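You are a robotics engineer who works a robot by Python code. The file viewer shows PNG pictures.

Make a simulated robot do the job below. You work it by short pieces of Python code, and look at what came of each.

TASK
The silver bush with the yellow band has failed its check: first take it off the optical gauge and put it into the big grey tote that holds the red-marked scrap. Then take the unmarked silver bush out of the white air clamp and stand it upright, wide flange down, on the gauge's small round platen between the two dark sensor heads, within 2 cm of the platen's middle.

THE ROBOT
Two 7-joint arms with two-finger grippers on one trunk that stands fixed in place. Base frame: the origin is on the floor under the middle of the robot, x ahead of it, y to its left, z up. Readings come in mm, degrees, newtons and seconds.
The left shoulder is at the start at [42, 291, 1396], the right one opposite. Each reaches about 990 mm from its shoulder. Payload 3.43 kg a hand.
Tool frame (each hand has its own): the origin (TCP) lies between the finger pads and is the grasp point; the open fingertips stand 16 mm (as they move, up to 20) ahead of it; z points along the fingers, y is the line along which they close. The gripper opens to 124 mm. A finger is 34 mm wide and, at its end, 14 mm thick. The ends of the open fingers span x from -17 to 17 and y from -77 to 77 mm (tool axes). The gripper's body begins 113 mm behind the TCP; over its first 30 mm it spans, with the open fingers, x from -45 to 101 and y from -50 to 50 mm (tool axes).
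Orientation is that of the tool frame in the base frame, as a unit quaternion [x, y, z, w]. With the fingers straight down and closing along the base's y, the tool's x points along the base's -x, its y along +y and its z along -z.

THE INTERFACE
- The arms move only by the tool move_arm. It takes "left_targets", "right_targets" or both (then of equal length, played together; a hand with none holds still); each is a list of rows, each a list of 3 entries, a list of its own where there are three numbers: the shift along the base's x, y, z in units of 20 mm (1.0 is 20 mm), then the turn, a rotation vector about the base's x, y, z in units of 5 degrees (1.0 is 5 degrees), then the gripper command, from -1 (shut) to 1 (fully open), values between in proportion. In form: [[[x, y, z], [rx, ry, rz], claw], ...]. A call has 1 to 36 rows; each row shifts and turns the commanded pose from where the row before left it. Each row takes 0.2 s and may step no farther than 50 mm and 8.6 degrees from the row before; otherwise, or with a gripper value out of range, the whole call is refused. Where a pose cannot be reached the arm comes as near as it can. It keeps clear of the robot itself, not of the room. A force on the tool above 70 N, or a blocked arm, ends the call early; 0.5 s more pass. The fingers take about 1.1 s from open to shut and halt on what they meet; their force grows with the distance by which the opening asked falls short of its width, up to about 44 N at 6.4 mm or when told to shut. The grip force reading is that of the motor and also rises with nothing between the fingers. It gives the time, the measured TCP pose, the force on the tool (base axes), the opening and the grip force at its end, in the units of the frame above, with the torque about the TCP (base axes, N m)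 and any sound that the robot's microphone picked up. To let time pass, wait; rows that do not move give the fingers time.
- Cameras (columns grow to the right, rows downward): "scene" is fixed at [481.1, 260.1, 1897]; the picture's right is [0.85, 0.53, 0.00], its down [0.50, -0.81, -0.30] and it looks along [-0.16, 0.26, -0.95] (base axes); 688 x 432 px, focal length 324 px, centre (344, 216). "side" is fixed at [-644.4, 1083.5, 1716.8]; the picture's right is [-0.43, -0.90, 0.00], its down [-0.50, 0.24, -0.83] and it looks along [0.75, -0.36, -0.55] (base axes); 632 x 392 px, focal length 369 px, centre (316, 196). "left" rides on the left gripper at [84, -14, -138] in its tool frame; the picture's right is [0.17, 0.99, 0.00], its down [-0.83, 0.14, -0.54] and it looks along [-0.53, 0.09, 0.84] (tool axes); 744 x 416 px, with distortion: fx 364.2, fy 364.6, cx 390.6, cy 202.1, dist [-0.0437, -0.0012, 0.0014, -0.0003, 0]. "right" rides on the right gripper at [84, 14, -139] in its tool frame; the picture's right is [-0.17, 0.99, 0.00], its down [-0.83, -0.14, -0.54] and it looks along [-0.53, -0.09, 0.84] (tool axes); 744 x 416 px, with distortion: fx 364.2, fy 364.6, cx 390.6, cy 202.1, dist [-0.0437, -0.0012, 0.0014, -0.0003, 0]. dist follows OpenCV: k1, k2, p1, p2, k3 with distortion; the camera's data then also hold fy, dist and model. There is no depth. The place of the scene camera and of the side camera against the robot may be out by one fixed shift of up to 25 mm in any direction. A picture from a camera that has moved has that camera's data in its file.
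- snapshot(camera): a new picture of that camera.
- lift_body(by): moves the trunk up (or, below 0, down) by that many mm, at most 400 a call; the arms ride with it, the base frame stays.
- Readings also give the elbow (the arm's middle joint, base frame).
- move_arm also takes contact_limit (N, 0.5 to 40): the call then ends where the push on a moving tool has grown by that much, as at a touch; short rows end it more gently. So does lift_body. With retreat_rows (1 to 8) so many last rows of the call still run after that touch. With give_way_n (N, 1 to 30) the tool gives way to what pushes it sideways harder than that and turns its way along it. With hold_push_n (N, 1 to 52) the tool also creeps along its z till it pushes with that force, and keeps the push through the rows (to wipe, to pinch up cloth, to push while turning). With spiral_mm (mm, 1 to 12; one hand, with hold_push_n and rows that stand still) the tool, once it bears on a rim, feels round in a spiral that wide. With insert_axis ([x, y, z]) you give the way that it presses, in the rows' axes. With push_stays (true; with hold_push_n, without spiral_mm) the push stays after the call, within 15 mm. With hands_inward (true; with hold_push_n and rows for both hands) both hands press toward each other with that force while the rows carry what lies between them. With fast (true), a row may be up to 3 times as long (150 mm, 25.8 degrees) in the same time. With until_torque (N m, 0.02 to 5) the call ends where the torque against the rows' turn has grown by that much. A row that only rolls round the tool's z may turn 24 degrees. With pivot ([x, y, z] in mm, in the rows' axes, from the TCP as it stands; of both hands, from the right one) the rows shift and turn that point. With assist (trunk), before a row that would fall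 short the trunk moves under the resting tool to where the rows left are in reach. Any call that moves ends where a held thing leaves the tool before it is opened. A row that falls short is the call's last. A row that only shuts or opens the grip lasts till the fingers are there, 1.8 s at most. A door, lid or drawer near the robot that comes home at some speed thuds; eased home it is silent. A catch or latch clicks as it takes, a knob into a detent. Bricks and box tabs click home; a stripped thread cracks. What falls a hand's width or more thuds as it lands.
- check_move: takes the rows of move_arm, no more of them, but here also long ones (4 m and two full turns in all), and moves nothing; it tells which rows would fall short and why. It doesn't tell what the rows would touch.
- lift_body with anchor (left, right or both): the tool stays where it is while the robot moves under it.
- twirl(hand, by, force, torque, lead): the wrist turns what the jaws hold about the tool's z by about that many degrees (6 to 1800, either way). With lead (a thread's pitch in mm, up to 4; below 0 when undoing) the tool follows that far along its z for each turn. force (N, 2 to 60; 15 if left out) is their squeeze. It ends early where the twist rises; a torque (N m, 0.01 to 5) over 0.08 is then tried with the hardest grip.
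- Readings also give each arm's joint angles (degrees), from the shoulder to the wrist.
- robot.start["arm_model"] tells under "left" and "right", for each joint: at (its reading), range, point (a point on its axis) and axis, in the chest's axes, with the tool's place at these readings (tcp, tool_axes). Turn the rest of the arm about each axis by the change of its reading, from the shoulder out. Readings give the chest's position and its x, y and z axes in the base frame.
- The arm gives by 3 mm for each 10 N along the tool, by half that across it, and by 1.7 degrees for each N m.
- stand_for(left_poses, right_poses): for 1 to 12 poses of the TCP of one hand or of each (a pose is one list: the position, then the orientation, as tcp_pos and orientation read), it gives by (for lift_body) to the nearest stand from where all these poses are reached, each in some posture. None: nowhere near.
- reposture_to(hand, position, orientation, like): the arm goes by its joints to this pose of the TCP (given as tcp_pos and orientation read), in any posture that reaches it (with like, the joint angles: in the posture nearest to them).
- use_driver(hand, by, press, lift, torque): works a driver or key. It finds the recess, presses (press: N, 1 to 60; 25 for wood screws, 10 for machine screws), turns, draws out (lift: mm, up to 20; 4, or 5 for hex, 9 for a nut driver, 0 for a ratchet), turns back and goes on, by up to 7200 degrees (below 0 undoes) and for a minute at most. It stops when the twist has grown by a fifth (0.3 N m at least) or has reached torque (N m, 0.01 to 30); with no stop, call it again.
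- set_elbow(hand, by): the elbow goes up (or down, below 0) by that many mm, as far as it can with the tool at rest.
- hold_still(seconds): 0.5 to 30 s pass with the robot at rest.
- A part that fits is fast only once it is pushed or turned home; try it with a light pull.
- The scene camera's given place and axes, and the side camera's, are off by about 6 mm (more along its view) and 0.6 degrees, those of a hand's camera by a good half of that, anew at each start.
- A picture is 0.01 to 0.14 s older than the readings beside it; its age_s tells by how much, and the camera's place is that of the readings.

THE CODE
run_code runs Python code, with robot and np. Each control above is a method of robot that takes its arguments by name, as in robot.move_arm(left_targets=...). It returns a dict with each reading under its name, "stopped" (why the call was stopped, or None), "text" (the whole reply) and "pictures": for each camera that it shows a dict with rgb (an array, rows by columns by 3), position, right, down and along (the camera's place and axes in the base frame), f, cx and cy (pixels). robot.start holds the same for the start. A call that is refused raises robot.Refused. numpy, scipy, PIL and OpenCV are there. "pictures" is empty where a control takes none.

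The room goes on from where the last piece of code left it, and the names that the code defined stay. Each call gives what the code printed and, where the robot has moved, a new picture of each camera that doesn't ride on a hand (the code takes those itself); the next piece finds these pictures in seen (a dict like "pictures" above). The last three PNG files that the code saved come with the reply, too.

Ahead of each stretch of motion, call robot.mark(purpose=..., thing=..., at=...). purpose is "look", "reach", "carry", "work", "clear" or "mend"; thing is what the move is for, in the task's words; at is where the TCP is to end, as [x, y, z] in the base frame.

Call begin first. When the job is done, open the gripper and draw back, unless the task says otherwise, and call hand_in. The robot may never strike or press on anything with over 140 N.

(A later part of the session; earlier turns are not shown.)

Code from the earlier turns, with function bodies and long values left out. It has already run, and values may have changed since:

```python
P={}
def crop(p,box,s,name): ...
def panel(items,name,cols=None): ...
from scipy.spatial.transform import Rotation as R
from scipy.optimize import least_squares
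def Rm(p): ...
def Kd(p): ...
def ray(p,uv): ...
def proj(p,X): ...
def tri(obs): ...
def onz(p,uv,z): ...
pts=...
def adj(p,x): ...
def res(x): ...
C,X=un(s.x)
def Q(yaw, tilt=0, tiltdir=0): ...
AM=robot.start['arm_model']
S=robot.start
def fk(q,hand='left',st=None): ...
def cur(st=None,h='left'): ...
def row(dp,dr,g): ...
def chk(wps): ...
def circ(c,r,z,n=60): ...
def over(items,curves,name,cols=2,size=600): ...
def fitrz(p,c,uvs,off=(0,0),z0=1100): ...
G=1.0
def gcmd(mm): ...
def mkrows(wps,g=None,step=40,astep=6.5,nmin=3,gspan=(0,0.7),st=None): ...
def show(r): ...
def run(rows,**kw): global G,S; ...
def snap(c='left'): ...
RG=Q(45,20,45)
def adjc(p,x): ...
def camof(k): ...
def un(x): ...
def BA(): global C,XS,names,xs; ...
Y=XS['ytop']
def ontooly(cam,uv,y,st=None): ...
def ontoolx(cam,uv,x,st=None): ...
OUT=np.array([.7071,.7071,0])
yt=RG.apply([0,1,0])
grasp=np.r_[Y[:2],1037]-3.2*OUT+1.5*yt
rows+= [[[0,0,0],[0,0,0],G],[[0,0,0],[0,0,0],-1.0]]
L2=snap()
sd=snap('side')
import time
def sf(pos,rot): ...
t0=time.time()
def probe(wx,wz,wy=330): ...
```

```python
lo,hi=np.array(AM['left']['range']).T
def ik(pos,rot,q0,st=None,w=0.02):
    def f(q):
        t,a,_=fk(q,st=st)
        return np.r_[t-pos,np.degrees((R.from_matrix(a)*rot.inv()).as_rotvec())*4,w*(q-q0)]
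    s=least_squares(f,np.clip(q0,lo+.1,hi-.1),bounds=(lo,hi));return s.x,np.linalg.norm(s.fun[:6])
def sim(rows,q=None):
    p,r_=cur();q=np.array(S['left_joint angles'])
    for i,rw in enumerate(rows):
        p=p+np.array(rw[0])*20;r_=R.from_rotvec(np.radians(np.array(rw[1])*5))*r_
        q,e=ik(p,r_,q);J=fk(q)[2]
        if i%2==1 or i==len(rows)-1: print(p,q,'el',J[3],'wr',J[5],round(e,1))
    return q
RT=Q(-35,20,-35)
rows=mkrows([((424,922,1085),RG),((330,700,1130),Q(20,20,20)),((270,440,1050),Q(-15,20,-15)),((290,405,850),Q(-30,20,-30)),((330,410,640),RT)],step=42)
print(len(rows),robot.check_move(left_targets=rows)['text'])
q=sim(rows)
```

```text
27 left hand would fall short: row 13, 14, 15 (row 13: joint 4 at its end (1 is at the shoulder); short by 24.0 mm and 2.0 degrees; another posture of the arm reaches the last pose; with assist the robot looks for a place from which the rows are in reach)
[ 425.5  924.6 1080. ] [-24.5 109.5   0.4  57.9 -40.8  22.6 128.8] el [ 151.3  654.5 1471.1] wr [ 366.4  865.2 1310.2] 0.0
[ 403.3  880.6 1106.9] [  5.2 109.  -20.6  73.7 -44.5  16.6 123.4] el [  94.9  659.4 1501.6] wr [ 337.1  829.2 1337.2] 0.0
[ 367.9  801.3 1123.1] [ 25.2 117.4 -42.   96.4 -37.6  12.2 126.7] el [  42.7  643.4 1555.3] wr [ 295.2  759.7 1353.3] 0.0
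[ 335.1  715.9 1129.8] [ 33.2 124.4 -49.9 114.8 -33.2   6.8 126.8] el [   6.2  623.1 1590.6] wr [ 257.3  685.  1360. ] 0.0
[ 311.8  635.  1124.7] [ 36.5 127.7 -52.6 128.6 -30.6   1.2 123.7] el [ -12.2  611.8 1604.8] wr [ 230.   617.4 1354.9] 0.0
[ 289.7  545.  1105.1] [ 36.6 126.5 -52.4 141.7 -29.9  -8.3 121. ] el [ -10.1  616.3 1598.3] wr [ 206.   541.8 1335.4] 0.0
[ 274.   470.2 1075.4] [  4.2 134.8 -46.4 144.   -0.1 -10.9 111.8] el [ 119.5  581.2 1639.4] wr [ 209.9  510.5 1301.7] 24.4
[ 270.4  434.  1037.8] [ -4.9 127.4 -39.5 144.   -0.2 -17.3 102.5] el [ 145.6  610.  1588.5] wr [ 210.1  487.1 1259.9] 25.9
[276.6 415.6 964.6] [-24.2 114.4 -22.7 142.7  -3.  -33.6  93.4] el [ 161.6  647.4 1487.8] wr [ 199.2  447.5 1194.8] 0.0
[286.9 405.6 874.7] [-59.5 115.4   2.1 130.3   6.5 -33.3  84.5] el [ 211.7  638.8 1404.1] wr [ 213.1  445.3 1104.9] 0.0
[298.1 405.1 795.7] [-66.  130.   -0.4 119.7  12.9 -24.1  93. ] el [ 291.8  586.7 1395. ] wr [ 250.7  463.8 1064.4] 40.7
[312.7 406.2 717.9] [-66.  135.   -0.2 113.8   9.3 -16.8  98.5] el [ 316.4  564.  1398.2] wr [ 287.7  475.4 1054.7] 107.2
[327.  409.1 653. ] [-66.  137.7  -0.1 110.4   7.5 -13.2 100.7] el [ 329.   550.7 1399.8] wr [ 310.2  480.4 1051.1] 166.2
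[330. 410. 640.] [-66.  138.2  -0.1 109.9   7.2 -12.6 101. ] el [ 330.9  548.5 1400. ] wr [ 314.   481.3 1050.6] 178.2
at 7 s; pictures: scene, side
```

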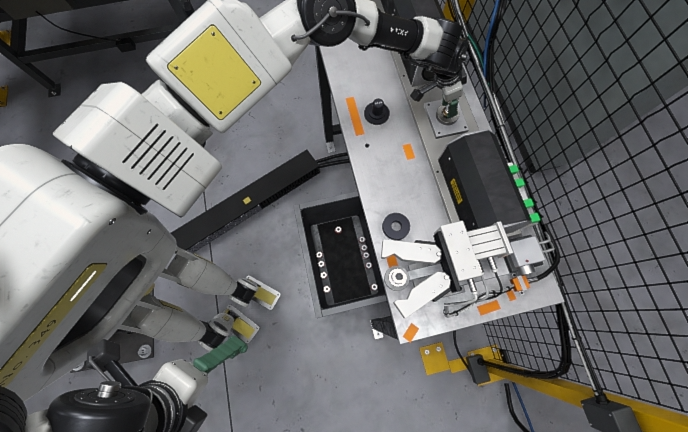

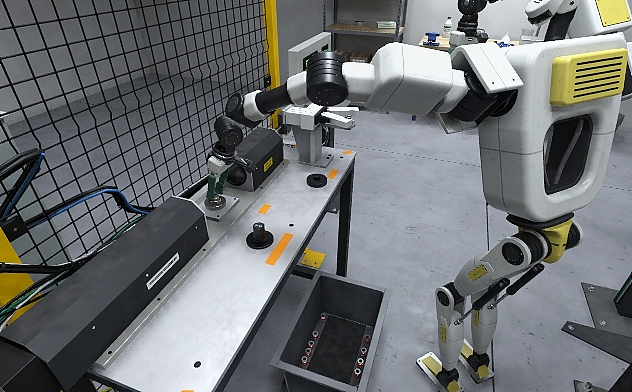

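```python
cands={
'a':[((424,922,1085),RG),((300,760,1115),Q(35,20,35)),((170,580,1040),Q(10,20,10)),((200,510,850),Q(-15,20,-15)),((320,420,640),RT)],
'b':[((424,922,1085),RG),((320,740,1110),Q(25,20,25)),((215,530,1020),Q(-10,20,-10)),((240,470,850),Q(-25,20,-25)),((320,420,640),RT)],
'c':[((424,922,1085),RG),((290,770,1115),Q(35,20,35)),((120,610,1040),Q(15,20,15)),((150,540,850),Q(-10,20,-10)),((310,430,640),RT)],
}
for k,w in cands.items():
    rows=mkrows(w,step=42)
    print(k,len(rows),robot.check_move(left_targets=rows)['text'])
    q=sim(rows)
```

```text
a 26 every row is in reach
[ 425.6  924.5 1080.5] [-24.4 109.5   0.4  57.9 -40.8  22.6 128.8] el [ 151.4  654.5 1471.3] wr [ 366.6  865.2 1310.7] 0.0
[ 394.2  881.8 1102.2] [  7.  109.1 -23.2  75.2 -44.2  15.  127.5] el [  90.9  659.6 1502.9] wr [ 331.5  826.2 1332.4] 0.0
[ 338.   809.8 1112.8] [ 27.3 119.  -47.9  99.1 -35.2   9.4 134.3] el [  33.3  639.9 1562.6] wr [ 271.8  758.5 1343.1] 0.0
[ 285.8  741.8 1114. ] [ 35.4 127.  -59.6 116.2 -28.6   3.6 133.5] el [  -9.2  615.9 1599. ] wr [ 215.3  696.7 1344.2] 0.0
[ 228.7  673.8 1096.8] [ 41.1 132.4 -72.1 130.  -20.6  -3.  123.7] el [ -46.5  596.7 1615.3] wr [ 152.2  639.6 1327. ] 0.0
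[ 181.6  611.1 1065. ] [ 45.5 133.  -85.8 139.3 -13.  -10.9 109. ] el [ -70.6  595.1 1606.1] wr [ 100.9  588.5 1295.3] 0.0
[ 170.7  568.4 1024.3] [ 48.1 126.9 -95.  141.6  -7.7 -17.4  95.3] el [ -67.1  618.6 1569.6] wr [  87.5  558.6 1254.5] 0.0
[180.  540.8 951.3] [  49.2  113.3 -103.3  136.3   -0.4  -22.7   82.2] el [ -30.   657.7 1495.6] wr [  96.3  545.1 1181.6] 0.0
[195.7 516.5 868. ] [  48.1   98.2 -107.6  126.6    5.9  -24.1   72.8] el [  21.3  677.  1411.6] wr [ 114.   534.9 1098.3] 0.0
[217.2 489.3 798.8] [  47.3   85.9 -108.3  117.2    7.4  -24.4   68.9] el [  63.3  673.4 1340.4] wr [ 138.3  517.5 1029. ] 0.0
[251.2 461.7 733. ] [  47.9   74.2 -107.8  105.9    5.2  -22.7   67.7] el [ 103.5  653.8 1275.7] wr [175.8 498.2 963.2] 0.0
[295.2 434.  670.2] [  49.2   62.6 -107.1   92.3    1.5  -18.3   66.8] el [ 144.1  619.3 1218.1] wr [224.1 478.3 900.4] 0.0
[320. 420. 640.] [  49.9   56.6 -107.    84.2   -0.4  -15.    66.3] el [ 164.4  596.2 1191.6] wr [251.4 468.1 870.2] 0.0
b 25 every row is in reach
[ 425.5  924.4 1081.1] [-24.2 109.5   0.3  58.  -40.9  22.6 128.8] el [ 151.   654.5 1471.7] wr [ 366.4  865.1 1311.3] 0.0
[ 397.9  877.7 1099.6] [  6.7 109.1 -23.4  75.4 -42.9  15.9 124.8] el [  91.3  659.7 1502.5] wr [ 332.1  825.9 1329.8] 0.0
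[ 351.6  797.3 1108.2] [ 25.8 118.4 -46.7  99.1 -33.5  10.6 128.5] el [  38.4  641.3 1559.7] wr [ 279.5  754.7 1338.5] 0.0
[ 309.8  721.4 1109.1] [ 33.1 125.5 -56.6 116.  -27.    5.2 125.3] el [   2.5  620.7 1594. ] wr [ 232.2  690.  1339.3] 0.0
[ 266.1  645.6 1090.8] [ 37.3 129.2 -65.9 129.5 -20.2  -1.2 115.2] el [ -22.6  608.7 1606.4] wr [ 183.8  629.8 1321. ] 0.0
[ 228.4  574.4 1056.2] [ 39.3 127.5 -75.6 139.  -14.1  -9.9 101.1] el [ -30.6  616.  1592.2] wr [ 144.6  574.8 1286.4] 0.0
[ 215.1  525.2 1013.8] [ 39.4 120.2 -81.9 141.6 -10.1 -16.9  87.5] el [ -17.4  640.3 1550.8] wr [ 132.9  541.  1244.1] 0.0
[223.1 495.5 943.9] [ 38.  106.8 -85.6 136.6  -6.7 -23.7  78.1] el [  15.5  669.4 1471.7] wr [ 143.2  520.7 1174.2] 0.0
[237.9 472.8 860.1] [ 36.4  92.6 -87.4 126.3  -4.3 -25.6  69.7] el [  48.7  677.7 1382.4] wr [ 161.4  507.1 1090.4] 0.0
[257.3 452.4 785.9] [ 36.   80.7 -88.  115.2  -3.9 -25.2  65.3] el [  74.5  666.4 1307.4] wr [ 183.3  491.8 1016.2] 0.0
[285.3 434.4 712.6] [ 36.9  69.2 -88.2 101.4  -5.  -21.8  62.1] el [ 100.7  640.2 1239.6] wr [213.9 478.3 942.9] 0.0
[313.8 422.1 652.1] [ 38.2  59.5 -88.6  87.3  -6.2 -16.6  59.5] el [ 124.7  607.1 1188.3] wr [244.7 469.5 882.3] 0.0
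[320. 420. 640.] [ 38.5  57.5 -88.7  84.2  -6.5 -15.3  58.9] el [ 129.8  599.  1178.5] wr [251.4 468.1 870.2] 0.0
c 27 every row is in reach
[ 425.6  924.5 1080.4] [-24.5 109.5   0.4  57.9 -40.8  22.6 128.8] el [ 151.4  654.5 1471.3] wr [ 366.6  865.2 1310.6] 0.0
[ 392.7  883.1 1102.2] [  7.2 109.1 -23.6  75.1 -44.   15.2 127.4] el [  90.3  659.6 1503.2] wr [ 330.1  827.5 1332.5] 0.0
[ 332.1  814.9 1112.9] [ 27.8 119.4 -49.4  98.7 -34.3  10.  133.7] el [  30.7  639.2 1563.9] wr [ 265.9  763.7 1343.1] 0.0
[ 272.7  753.4 1114. ] [ 36.4 127.8 -62.5 115.2 -26.9   4.8 132.1] el [ -15.3  613.4 1601.4] wr [ 202.5  707.7 1344.3] 0.0
[ 202.2  696.3 1098.2] [ 42.9 134.4 -77.5 127.9 -18.1  -0.7 121.8] el [ -60.   588.8 1620.1] wr [ 127.4  658.8 1328.5] 0.0
[ 140.   643.6 1068.7] [ 48.5 137.1 -94.  136.   -9.8  -6.3 105.9] el [ -96.4  577.1 1615.7] wr [  61.4  614.7 1299. ] 0.0
[ 120.3  603.3 1031.5] [  52.6  133.5 -105.1  138.8   -4.5  -11.5   92.5] el [-106.6  592.1 1587.2] wr [  38.6  584.3 1261.7] 0.0
[128.1 575.2 962.1] [  57.   121.2 -115.7  134.8    2.3  -16.9   79.6] el [ -80.9  636.  1519.6] wr [  44.4  570.2 1192.3] 0.0
[143.2 550.5 877.9] [  58.7  104.6 -125.   126.1   12.4  -19.7   71. ] el [ -18.9  670.9 1436.2] wr [  59.9  559.7 1108.2] 0.0
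[164.3 522.3 810.5] [  57.4   90.4 -127.9  117.8   17.9  -21.4   68.2] el [  42.2  676.8 1365.6] wr [  83.1  542.9 1040.8] 0.0
[200.8 492.6 749.1] [  57.    78.1 -127.1  108.7   16.9  -22.    69. ] el [  95.3  663.  1303.3] wr [122.6 522.9 979.3] 0.0
[250.5 461.8 692. ] [  57.8   66.6 -125.4   97.7   12.4  -19.8   70.9] el [ 144.7  634.5 1250. ] wr [176.5 501.3 922.2] 0.0
[299.5 435.4 648.3] [  58.7   57.  -124.1   86.7    7.8  -15.6   72.4] el [ 184.   600.2 1211.3] wr [230.  482.1 878.5] 0.0
[310. 430. 640.] [  58.8   55.1 -123.9   84.3    6.9  -14.5   72.6] el [ 191.5  592.1 1204. ] wr [241.4 478.1 870.2] 0.0
at 7 s; pictures: scene, side
```

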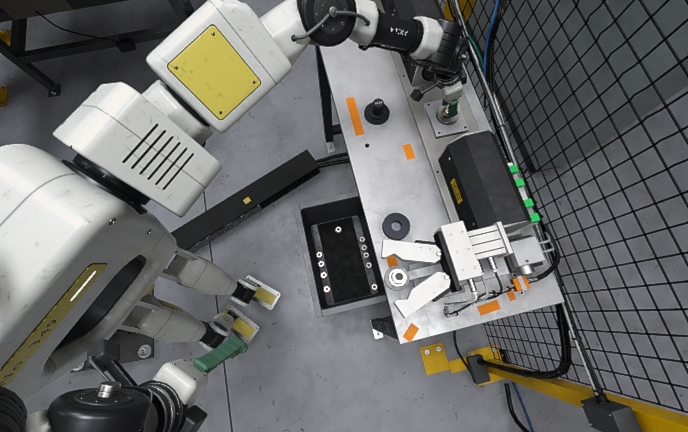

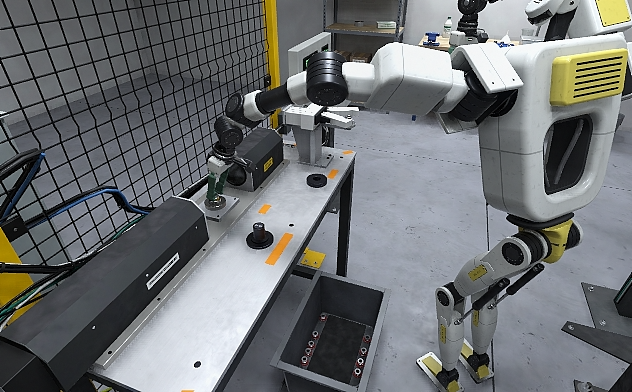

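```python
RT=Q(-45,20,-45)
rows=mkrows([((426,926,1080),RG),((320,740,1110),Q(25,20,25)),((205,535,1020),Q(-10,20,-10)),((235,465,850),Q(-28,20,-28)),((320,412,590),RT)],step=40)
c=robot.check_move(left_targets=rows)['text'];print(len(rows),c)
if c.startswith('every'):
    robot.mark(purpose='carry',thing='silver bush with the yellow band',at=[335.,430.,55.])
    r=run(rows)
    L3=snap();crop(L3,(0,0,744,416),2,'a.png')
```

```text
27 every row is in reach
stopped stopped in row 8 (left hand): the held thing left the tool; the commanded pose is now the measured one
time 9.3
left_tcp_pos [316.7, 736.8, 1108.7]
left_orientation [-0.21, 0.962, 0.035, 0.17]
left_force [0.3, 0.3, 0.3]
left_ft_torque [0.03, 0.04, -0.02]
left_opening 0.0
left_finger_force 41.3
left_joint angles [33.6, 123.5, -55.9, 112.7, -29.1, 6.0, 126.4]
left_elbow [3.8, 627.5, 1585.6]
right_tcp_pos [351.3, 38.7, 1332.4]
right_elbow [281.8, -252.2, 1695.2]
chest position [23.3, 1.0, 1401.6]
chest axes [[0.9578, 0.0, -0.2874], [-0.0001, 1.0, -0.0002], [0.2874, 0.0002, 0.9578]]
trunk travel left (down, up) [-542.0, 49.0]
  + left joints allow a turn about the tool's z of [320.0, -50.0]
  + heard thud
  + stopped in row 8 (left hand) the held thing left the tool; the commanded pose is now the measured one
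at 9 s; pictures: scene, side, a.png
```

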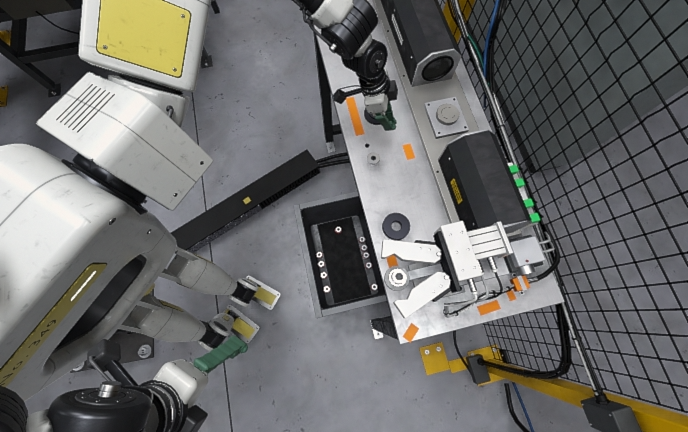

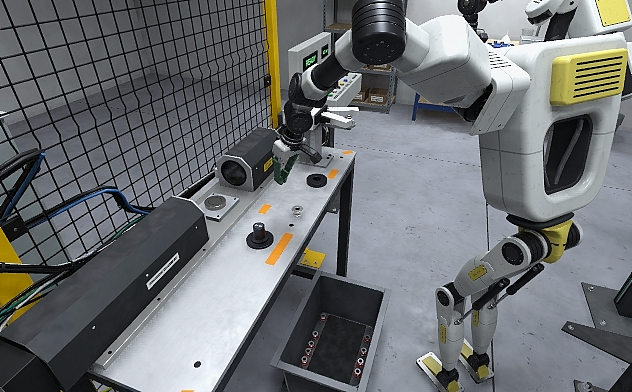

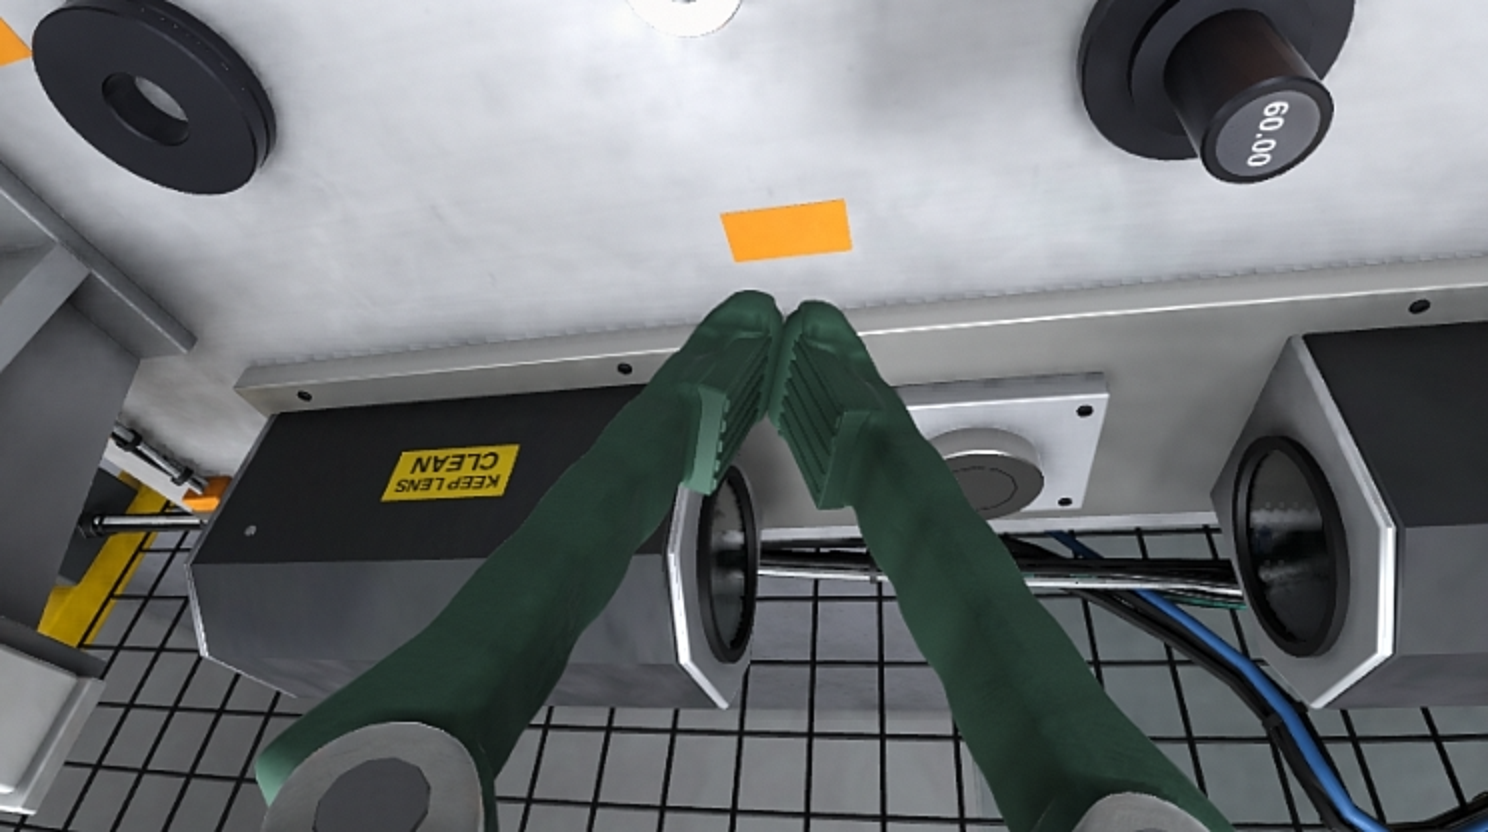

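```python
print(r['text'])
sc=snap('scene');sd=snap('side')
panel([(sc,(373,158),15,20),(sd,(297,211),15,20),(L3,(342,15),38,8)],'a.png')
def bright(p,g=0.55):
    q=dict(p);q['rgb']=(255*(np.asarray(p['rgb'])/255.)**g).astype('uint8');return q
def stretch(p,a=25,b=130):
    q=dict(p);q['rgb']=np.clip((np.asarray(p['rgb']).astype(float)-a)/(b-a)*255,0,255).astype('uint8');return q
panel([(stretch(P['left']),(530,218),55,6),(stretch(P['right']),(240,218),55,6),(stretch(L3),(388,200),60,6),(stretch(L2),(388,195),60,6)],'b.png',2)
panel([(sc,(380,115),25,14),(sd,(285,168),25,14)],'c.png')
```

```text
time: 9.3
left_tcp_pos: [316.7, 736.8, 1108.7]
left_orientation: [-0.21, 0.962, 0.035, 0.17]
left_force: [0.3, 0.3, 0.3]
left_ft_torque: [0.03, 0.04, -0.02]
left_opening: 0.0
left_finger_force: 41.3
left_joint angles: [33.6, 123.5, -55.9, 112.7, -29.1, 6.0, 126.4]
left_elbow: [3.8, 627.5, 1585.6]
right_tcp_pos: [351.3, 38.7, 1332.4]
right_orientation: [0.0, 1.0, 0.0, 0.0]
right_force: [0.1, 0.5, 0.1]
right_ft_torque: [0.04, 0.0, 0.0]
right_opening: 124.0
right_finger_force: 0.0
right_joint angles: [159.0, -1.1, -101.0, 104.2, -61.8, 47.3, -157.5]
right_elbow: [281.8, -252.2, 1695.2]
left joints allow a turn about the tool's z of: [320.0, -50.0]
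trunk travel left (down, up): [-542.0, 49.0]
chest position: [23.3, 1.0, 1401.6]
chest axes: [[0.9578, 0.0, -0.2874], [-0.0001, 1.0, -0.0002], [0.2874, 0.0002, 0.9578]]
heard: thud
stopped in row 8 (left hand): the held thing left the tool; the commanded pose is now the measured one
at 9 s; pictures: a.png, b.png, c.png
```

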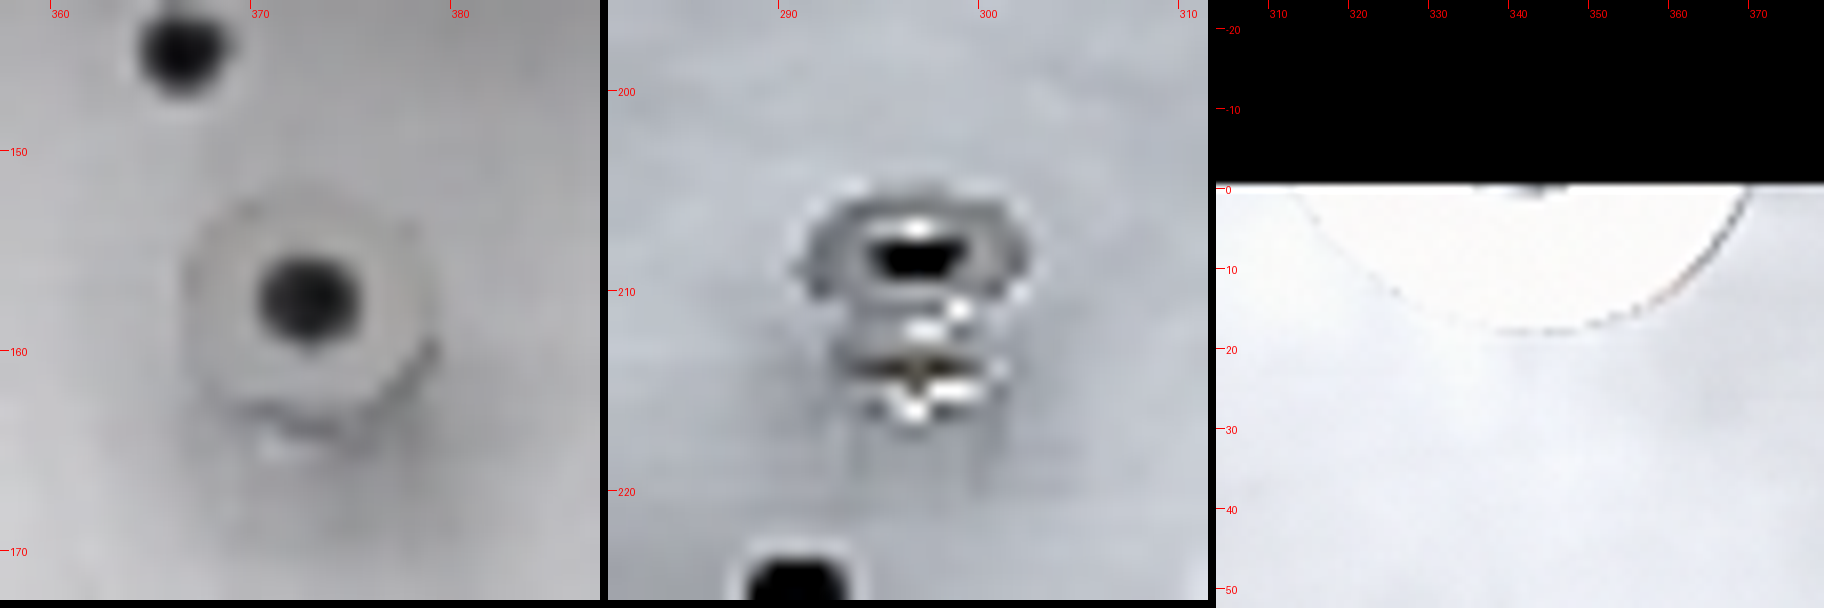

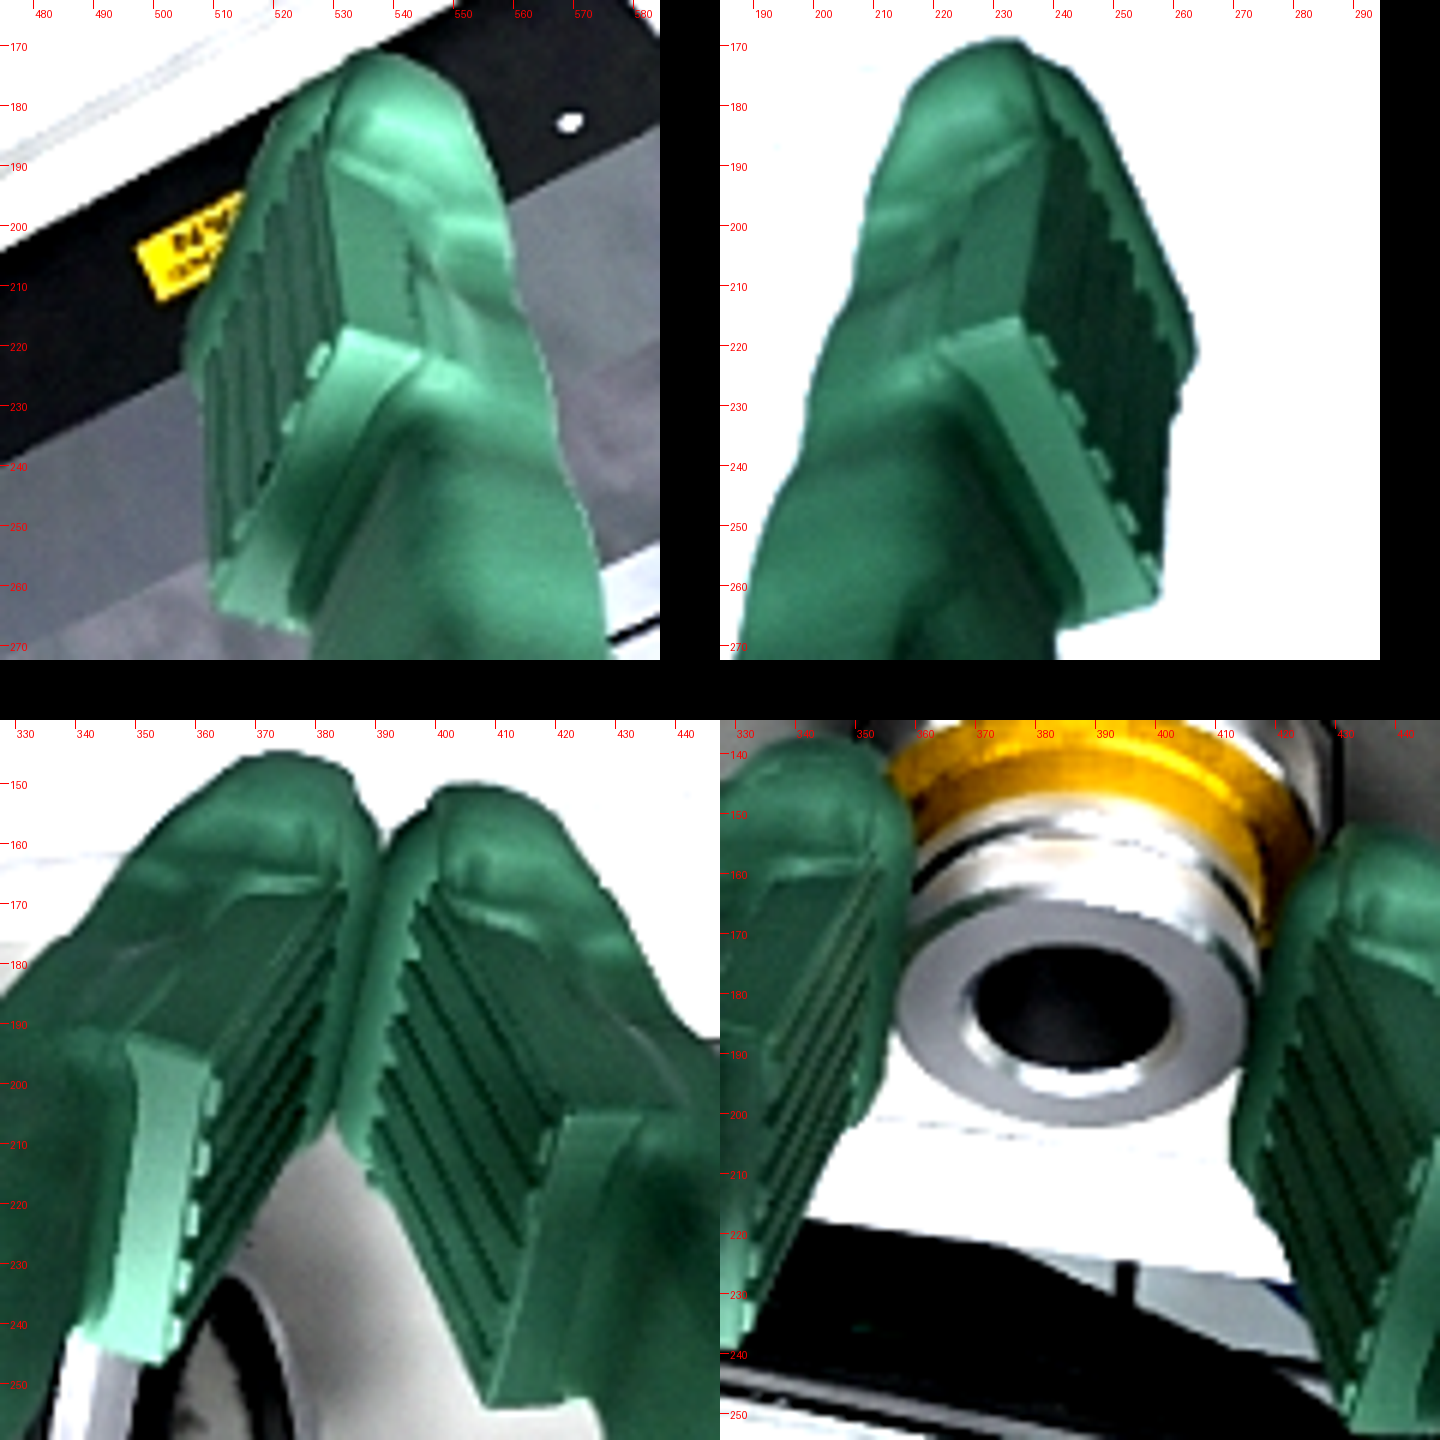

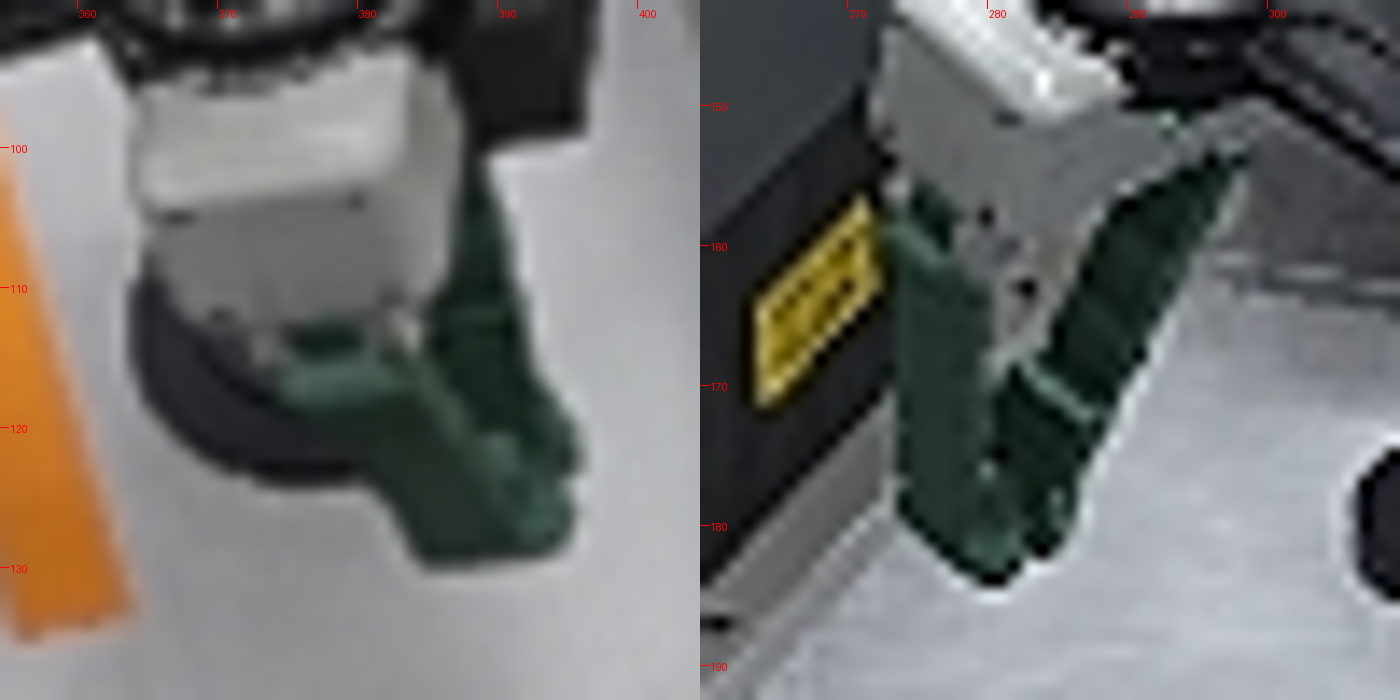

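```python
S3=dict(S)
def toolcam(p,st):
    o,r_=cur(st);q=dict(p);q['position']=r_.inv().apply(p['position']-o)
    for k in ['right','down','along']: q[k]=r_.inv().apply(p[k])
    return q
TC=toolcam(L3,S3);print({k:np.round(TC[k],3).tolist() for k in ['position','right','down','along']})
obs={(0,1):dict(A=(532,216.5),B=(509,264),C=(529,187.5),D=(534.5,171.5),E=(505,221)),
(1,1):dict(A=(474,206),B=(457,254.5),C=(459.5,173),D=(464,157),E=(443,208)),
(2,1):dict(A=(447,205),B=(432.5,253),C=(429,169),D=(432,153),E=(412.5,206)),
(3,1):dict(A=(422,205),B=(409,254),C=(400,167),D=(400.5,151),E=(383,205)),
(0,-1):dict(A=(236.5,174.5),B=(244.5,228)),
(1,-1):dict(A=(305,181),B=(304,233),C=(319,151),D=(317,132)),
(2,-1):dict(A=(335,187.5),B=(331,239.5),C=(352,158),D=(352.5,140)),
(3,-1):dict(A=(362,196),B=(354.5,246.5),C=(384,166),D=(386,148),E=(383,205))}
def fpt(X,th,piv,s):
    v=np.array([X[1]-piv[0],X[2]-piv[1]]);c,sn=np.cos(th),np.sin(th)
    return np.array([X[0],s*(piv[0]+c*v[0]+sn*v[1]),piv[1]-sn*v[0]+c*v[1]])
def unf(x): return adjc(TC,x[:6]),x[6:8],np.array([x[8],0,x[9],x[10]]),dict(zip('ABCDE',x[11:].reshape(5,3)))
def rf(x):
    cam,piv,th,F=unf(x);r=[]
    for (i,s),o in obs.items():
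        for k,uv in o.items(): r+=list((proj(cam,fpt(F[k],th[i],piv,s))-uv)/(0.7 if k in 'ABC' else 1.3))
    r+=list((x[:3]-xs[12:15])/2)+list((x[3:6]-xs[15:18])/.15)+[(F['A'][0]+F['B'][0])/.2,(F['A'][2]-F['B'][2])/.2,(F['A'][1]-F['B'][1])/.2]
    return r
s=least_squares(rf,np.r_[xs[12:18],30,-105,.25,-.12,-.24,13,30,-25,-13,30,-25,13,30,7,17,30,15,-14,30,18],loss='soft_l1')
cam,piv,th,F=unf(s.x);print(s.cost,s.x[:6].round(2).tolist(),piv,np.degrees(th))
for i in range(4): print(i,{k:fpt(F[k],th[i],piv,1).round(1).tolist() for k in F})
xf=s.x.copy()
P['L2']=L2;P['L3']=L3
pts['ytop']['L2']=(386.3,183.3)
pts['h4']['L2']=(296.5,166.5)
pts['h1']['L3']=(542.3,205.3);pts['h3']['L3']=(532.3,250.6)
pts['fallen']=dict(scene=(372.9,157.5),side=(296.9,208.2))
pts['post']['L3']=(633.5,65.5)
BA()
```

```text
{'position': [84.392, -14.403, -138.332], 'right': [0.167, 0.986, 0.001], 'down': [-0.83, 0.141, -0.54], 'along': [-0.532, 0.089, 0.842]}
19.653115397624763 [1.1, -0.96, -0.5, 0.09, 0.27, -0.18] [  38.9 -100.9] [ 16.4   0.   -7.7 -15.1]
0 {'A': [12.7, 57.6, -18.2], 'B': [-12.7, 57.4, -18.2], 'C': [10.6, 67.1, 12.7], 'D': [15.5, 71.8, 20.5], 'E': [-12.7, 65.7, 17.1]}
1 {'A': [12.7, 33.5, -16.3], 'B': [-12.7, 33.3, -16.3], 'C': [10.6, 33.9, 16.1], 'D': [15.5, 36.1, 24.9], 'E': [-12.7, 31.2, 19.9]}
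2 {'A': [12.7, 22.2, -17.8], 'B': [-12.7, 22.0, -17.8], 'C': [10.6, 18.2, 14.4], 'D': [15.5, 19.2, 23.3], 'E': [-12.7, 15.1, 17.8]}
3 {'A': [12.7, 11.7, -20.6], 'B': [-12.7, 11.5, -20.7], 'C': [10.6, 3.6, 10.8], 'D': [15.5, 3.5, 19.8], 'E': [-12.7, 0.1, 13.8]}
[[0.17, -4.89, -0.9, -0.46, -0.05, -0.28], [-0.83, 1.87, 0.22, -0.43, 0.51, 0.3], [3.29, -0.43, -0.6, 0.27, 0.12, -0.27], [-0.55, 1.87, 0.25, 0.0, -0.2, 0.22]] [ -4.  -18.4  -4.1] 21.391445242812452
ytop [ 432.6  934.7 1024.7] [[0.1, 0.3], [0.2, 0.4], [-0.2, 0.4], [-0.3, -2.0], [0.4, 0.7]]
utop [ 533.1  368.2 1176.5] [[-0.3, -0.0], [0.1, -0.5], [0.5, -0.3], [-0.1, 0.3]]
h1 [363.4 942.4 985.1] [[0.0, -0.1], [-0.1, -0.1], [0.2, 0.0], [-0.2, -0.1], [0.2, -0.1]]
h2 [440.2 865.7 984.4] [[0.2, 0.1], [-0.1, -0.2], [-0.0, -0.2], [0.0, 0.0]]
h3 [ 426.4 1005.   984.1] [[0.3, -0.0], [0.4, 0.1], [-0.1, -0.2], [-0.0, 0.0]]
h4 [501.9 927.4 983.1] [[-0.2, 0.4], [-0.4, -0.5], [0.0, 0.3]]
hole [260.  725.7 950.2] [[-0.0, -0.2], [-0.1, -0.0], [-0.1, -0.0]]
ring [470.9 532.5 965.6] [[-0.3, -0.3], [0.2, 0.4], [-0.1, 0.4]]
corner [642.6 253.1 945.3] [[-0.1, -0.1], [-0.3, 0.2], [-0.2, 0.1]]
post [ 227.4  845.  1010.4] [[-0.3, -0.3], [-0.2, -0.1], [-0.0, 0.1], [-0.0, -0.0]]
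s1 [533.8 453.9  25.3] [[-0.1, 0.3], [-0.0, -0.1], [0.4, -0.0], [-0.1, -0.0]]
s2 [444.6 541.9  34.4] [[-0.0, 0.2], [0.1, 0.2], [-0.2, -0.1], [0.5, 0.1]]
s5 [334.5 652.1  36.5] [[-0.1, 0.1], [0.2, 0.0], [0.2, 0.1]]
toteNR [364.6 156.1 271.8] [[0.7, 0.1], [-0.0, -0.1], [-0.1, -0.3]]
toteFR [645.6 439.9 270.8] [[-0.1, -0.0], [-0.0, -0.0]]
jawtip [ 584.7  298.6 1186.2] [[0.3, 0.2], [-0.2, 0.0], [0.1, -0.2]]
foot [678.7 250.4  -1.3] [[-0.0, -0.7], [-0.2, 0.2]]
fallen [304.9 684.6 976.5] [[0.1, -0.0], [0.1, 0.0]]
at 9 s; pictures: none, as the robot has not moved
```

```python
pts['ytop'].pop('L2');BA()
Fb=XS['fallen']
RG2=Q(10,8,10)
grasp2=np.r_[Fb[:2],977.]
pre=grasp2-55*RG2.apply([0,0,1])
rows=mkrows([(pre,RG2)],g=gcmd(66),step=25,astep=5,gspan=(0,.6))
c=robot.check_move(left_targets=rows)['text'];print(len(rows),c)
if c.startswith('every'):
    robot.mark(purpose='mend',thing='silver bush with the yellow band',at=[float(v) for v in grasp2])
    r=run(rows)
    L4=snap();crop(L4,(0,0,744,416),2,'a.png')
    over([(adjc(L4,xs[12:18]),Fb,60)],[(circ(Fb,19.7,Fb[2]),'red'),(circ(Fb,19.7,Fb[2]-10),'cyan'),(circ(Fb,14.2,Fb[2]-26),'lime')],'b.png',1,960)
```

```text
[[0.34, -4.45, -0.93, -0.38, -0.15, -0.26], [-1.13, 1.62, 0.15, -0.35, 0.4, 0.33], [1.85, -0.61, -0.12, 0.15, 0.22, -0.27], [-0.5, 1.91, 0.74, -0.07, -0.17, 0.29]] [ -4.7 -20.   -4.7] 16.599676461677873
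ytop [ 433.2  934.4 1027. ] [[0.2, -0.0], [0.2, 0.2], [0.4, 0.6], [-0.0, -0.2]]
utop [ 533.6  367.8 1177.2] [[-0.3, -0.0], [0.1, -0.5], [0.5, -0.3], [-0.1, 0.3]]
h1 [364.5 942.2 985.3] [[0.0, -0.1], [-0.1, -0.0], [0.0, 0.0], [-0.1, -0.1], [0.1, 0.0]]
h2 [441.1 865.5 985.1] [[0.2, 0.1], [-0.0, -0.1], [0.0, -0.3], [-0.0, 0.0]]
h3 [ 427.4 1004.8  984.5] [[0.3, 0.1], [0.3, 0.0], [0.0, -0.1], [-0.1, 0.0]]
h4 [502.7 927.1 983.5] [[-0.3, 0.5], [-0.6, -0.8], [0.1, 0.3]]
hole [261.2 725.4 950.4] [[-0.0, -0.2], [-0.1, -0.0], [-0.1, -0.0]]
ring [472.  532.3 966.3] [[-0.3, -0.3], [0.2, 0.4], [-0.0, 0.4]]
corner [643.6 253.3 946.1] [[-0.1, -0.1], [-0.4, 0.2], [-0.2, 0.1]]
post [ 228.4  844.4 1010.4] [[-0.4, -0.2], [-0.2, -0.0], [-0.2, 0.0], [0.0, 0.0]]
s1 [536.6 455.3  25.9] [[-0.0, 0.3], [-0.0, -0.1], [0.4, -0.1], [-0.1, -0.0]]
s2 [447.3 543.3  35. ] [[-0.0, 0.2], [0.1, 0.2], [-0.3, -0.1], [0.5, 0.2]]
s5 [337.3 653.4  37. ] [[-0.1, 0.1], [0.2, 0.0], [0.2, 0.1]]
toteNR [366.8 157.3 272.1] [[0.6, 0.1], [-0.0, -0.1], [-0.1, -0.3]]
toteFR [647.9 440.9 271.5] [[-0.1, -0.0], [-0.0, -0.0]]
jawtip [ 585.2  298.4 1186.8] [[0.3, 0.2], [-0.2, 0.0], [0.1, -0.3]]
foot [681.8 251.9  -2.8] [[-0.0, -0.7], [-0.2, 0.2]]
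fallen [306.  684.3 976.8] [[0.1, -0.0], [0.1, 0.0]]
6 every row is in reach
stopped None
time 10.8
left_tcp_pos [297.8, 684.5, 1030.1]
left_orientation [-0.087, 0.994, 0.007, 0.07]
left_force [0.9, -0.9, 0.8]
left_ft_torque [0.01, -0.01, 0.01]
left_opening 66.4
left_finger_force 0.0
left_joint angles [22.9, 114.9, -47.4, 111.9, -37.0, 6.3, 114.9]
left_elbow [49.4, 652.8, 1538.8]
right_tcp_pos [351.1, 38.3, 1332.6]
right_elbow [280.4, -252.8, 1693.8]
chest position [23.1, 0.6, 1401.7]
chest axes [[0.9579, 0.0, -0.2871], [0.0, 1.0, 0.0001], [0.2871, -0.0001, 0.9579]]
trunk travel left (down, up) [-542.0, 49.0]
  + left joints allow a turn about the tool's z of [310.0, -60.0]
at 11 s; pictures: scene, side, a.png, b.png
```

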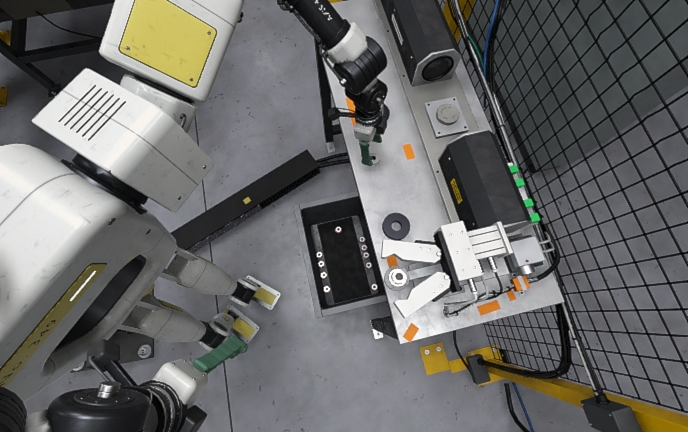

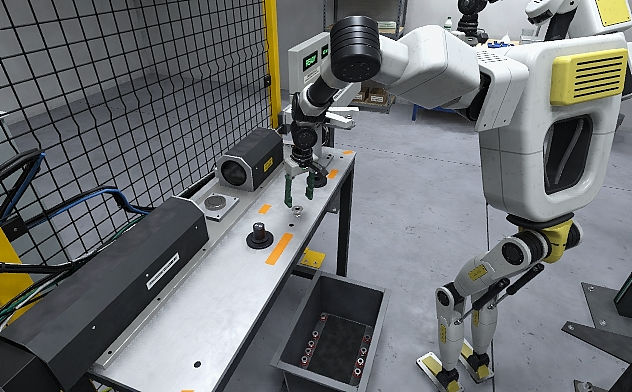

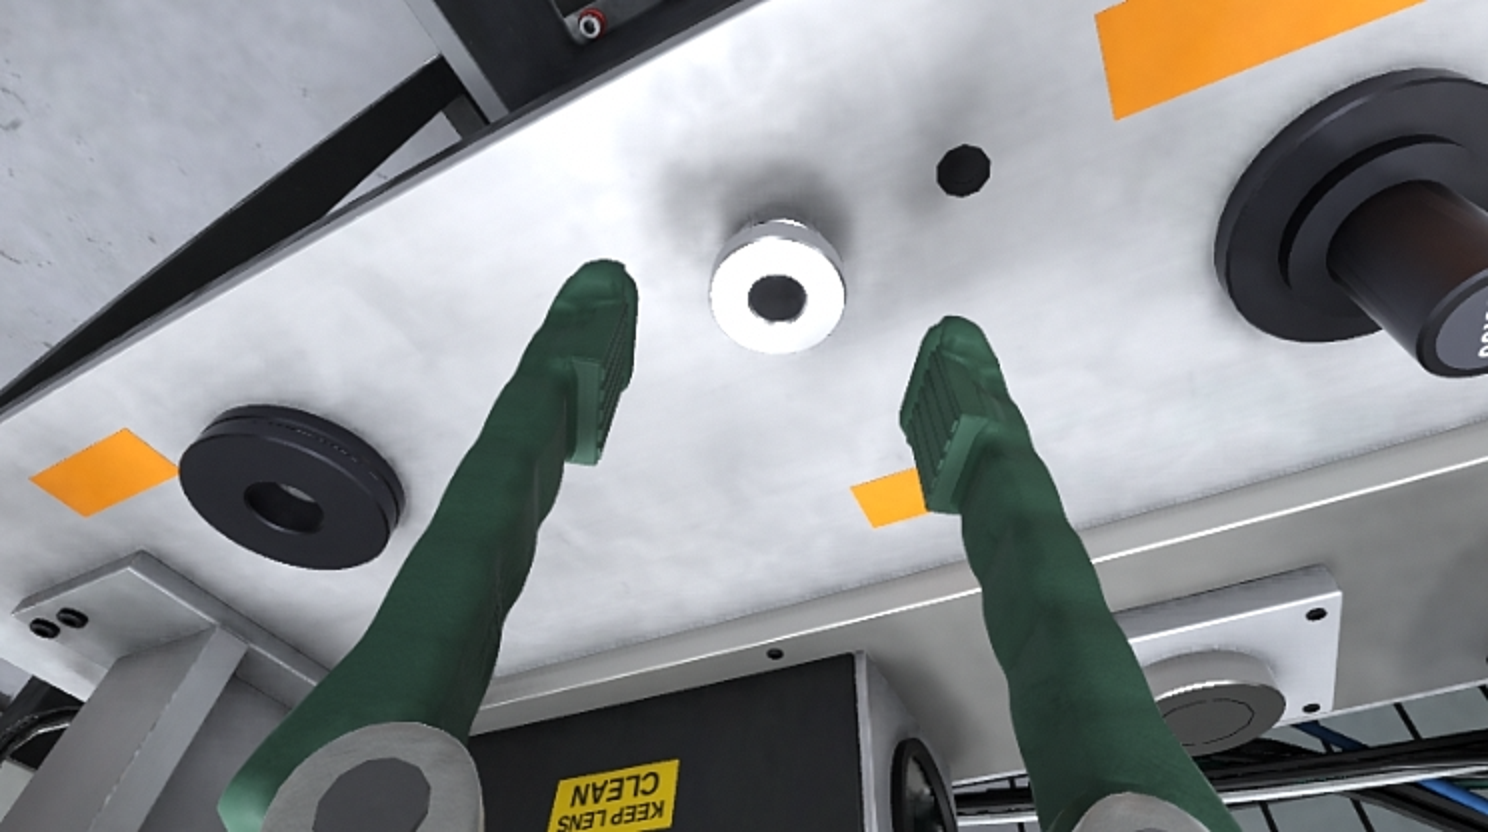

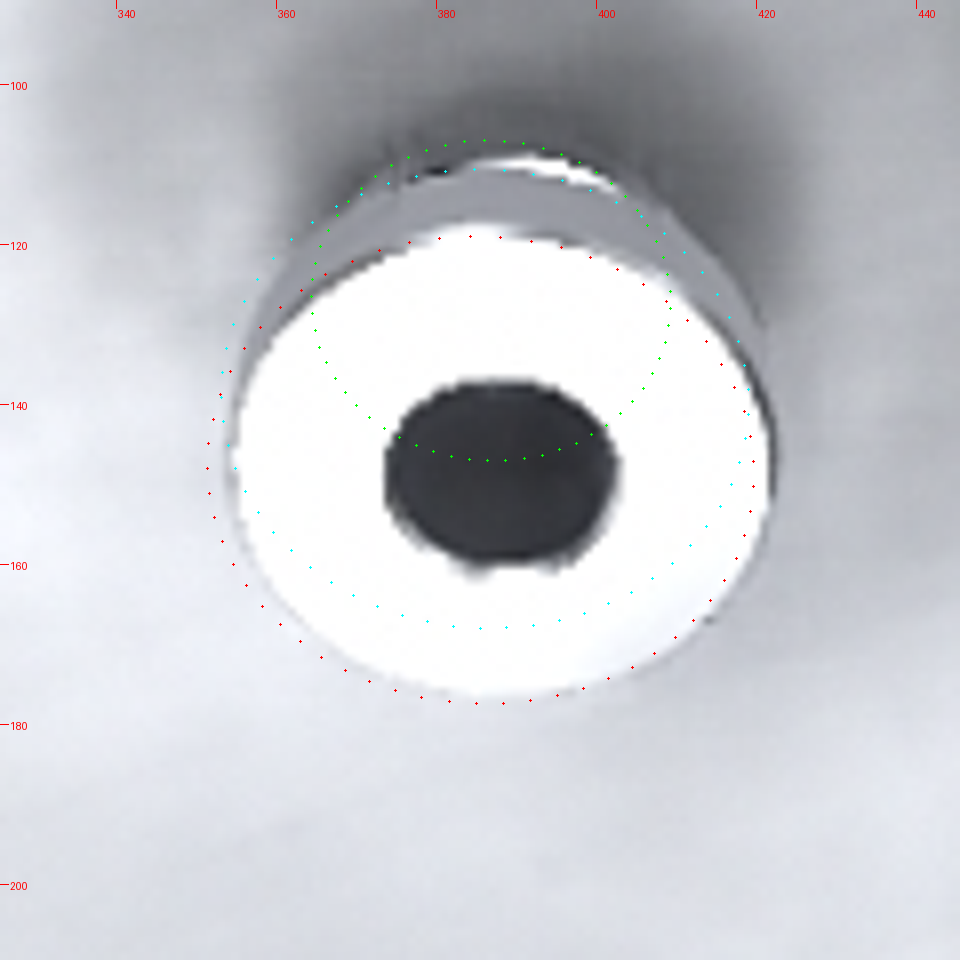

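```python
P['L4']=L4
pts['fallen']['L4']=(388.2,148.7);pts['hole']['L4']=(481.4,84.7);pts['h1']['L4']=(657.5,306.6);pts['h3']['L4']=(655.3,353.7);pts['s1']['L4']=(294,12.8)
import io,contextlib
with contextlib.redirect_stdout(io.StringIO()): BA()
print(xs[12:18].round(2).tolist(),{k:XS[k] for k in ['fallen','hole','h1','ytop','utop','s1']})
Fb=XS['fallen']
grasp2=np.r_[Fb[:2],977.]-1.2*np.array([.985,.174,0])
robot.mark(purpose='mend',thing='silver bush with the yellow band',at=[float(v) for v in grasp2])
rows=mkrows([(grasp2,RG2)],step=16)
rows+= [[[0,0,0],[0,0,0],G],[[0,0,0],[0,0,0],-1.0]]
r=run(rows);SG2=dict(S)
L5=snap();crop(L5,(240,80,540,300),4,'a.png')
sd=snap('side');panel([(sd,(297,200),30,14)],'b.png')
```

```text
[1.17, 1.6, 0.2, 0.21, 0.33, -0.23] {'fallen': array([306.8, 686. , 977.2]), 'hole': array([262.1, 727.4, 950.5]), 'h1': array([365.5, 943.7, 986. ]), 'ytop': array([ 434.4,  935.9, 1027.8]), 'utop': array([ 534.9,  368.5, 1178. ]), 's1': array([536. , 457.2,  28. ])}
stopped None
time 13.6
left_tcp_pos [304.1, 684.5, 976.5]
left_orientation [-0.088, 0.994, 0.005, 0.07]
left_force [-0.5, 0.5, -0.6]
left_ft_torque [-0.03, 0.03, -0.01]
left_opening 38.7
left_finger_force 42.9
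left_joint angles [19.8, 107.4, -46.2, 107.4, -37.0, 2.3, 112.4]
left_elbow [57.2, 665.7, 1491.0]
right_tcp_pos [351.1, 38.4, 1332.5]
right_elbow [283.6, -250.9, 1698.7]
chest position [23.2, 0.7, 1401.7]
chest axes [[0.9579, 0.0, -0.2872], [0.0, 1.0, 0.0], [0.2872, 0.0, 0.9579]]
trunk travel left (down, up) [-542.0, 49.0]
  + left_mean force [0.08, 0.0, 0.23]
  + right_mean force [0.1, 0.03, -0.02]
  + left joints allow a turn about the tool's z of [310.0, -60.0]
at 14 s; pictures: scene, side, a.png, b.png
```

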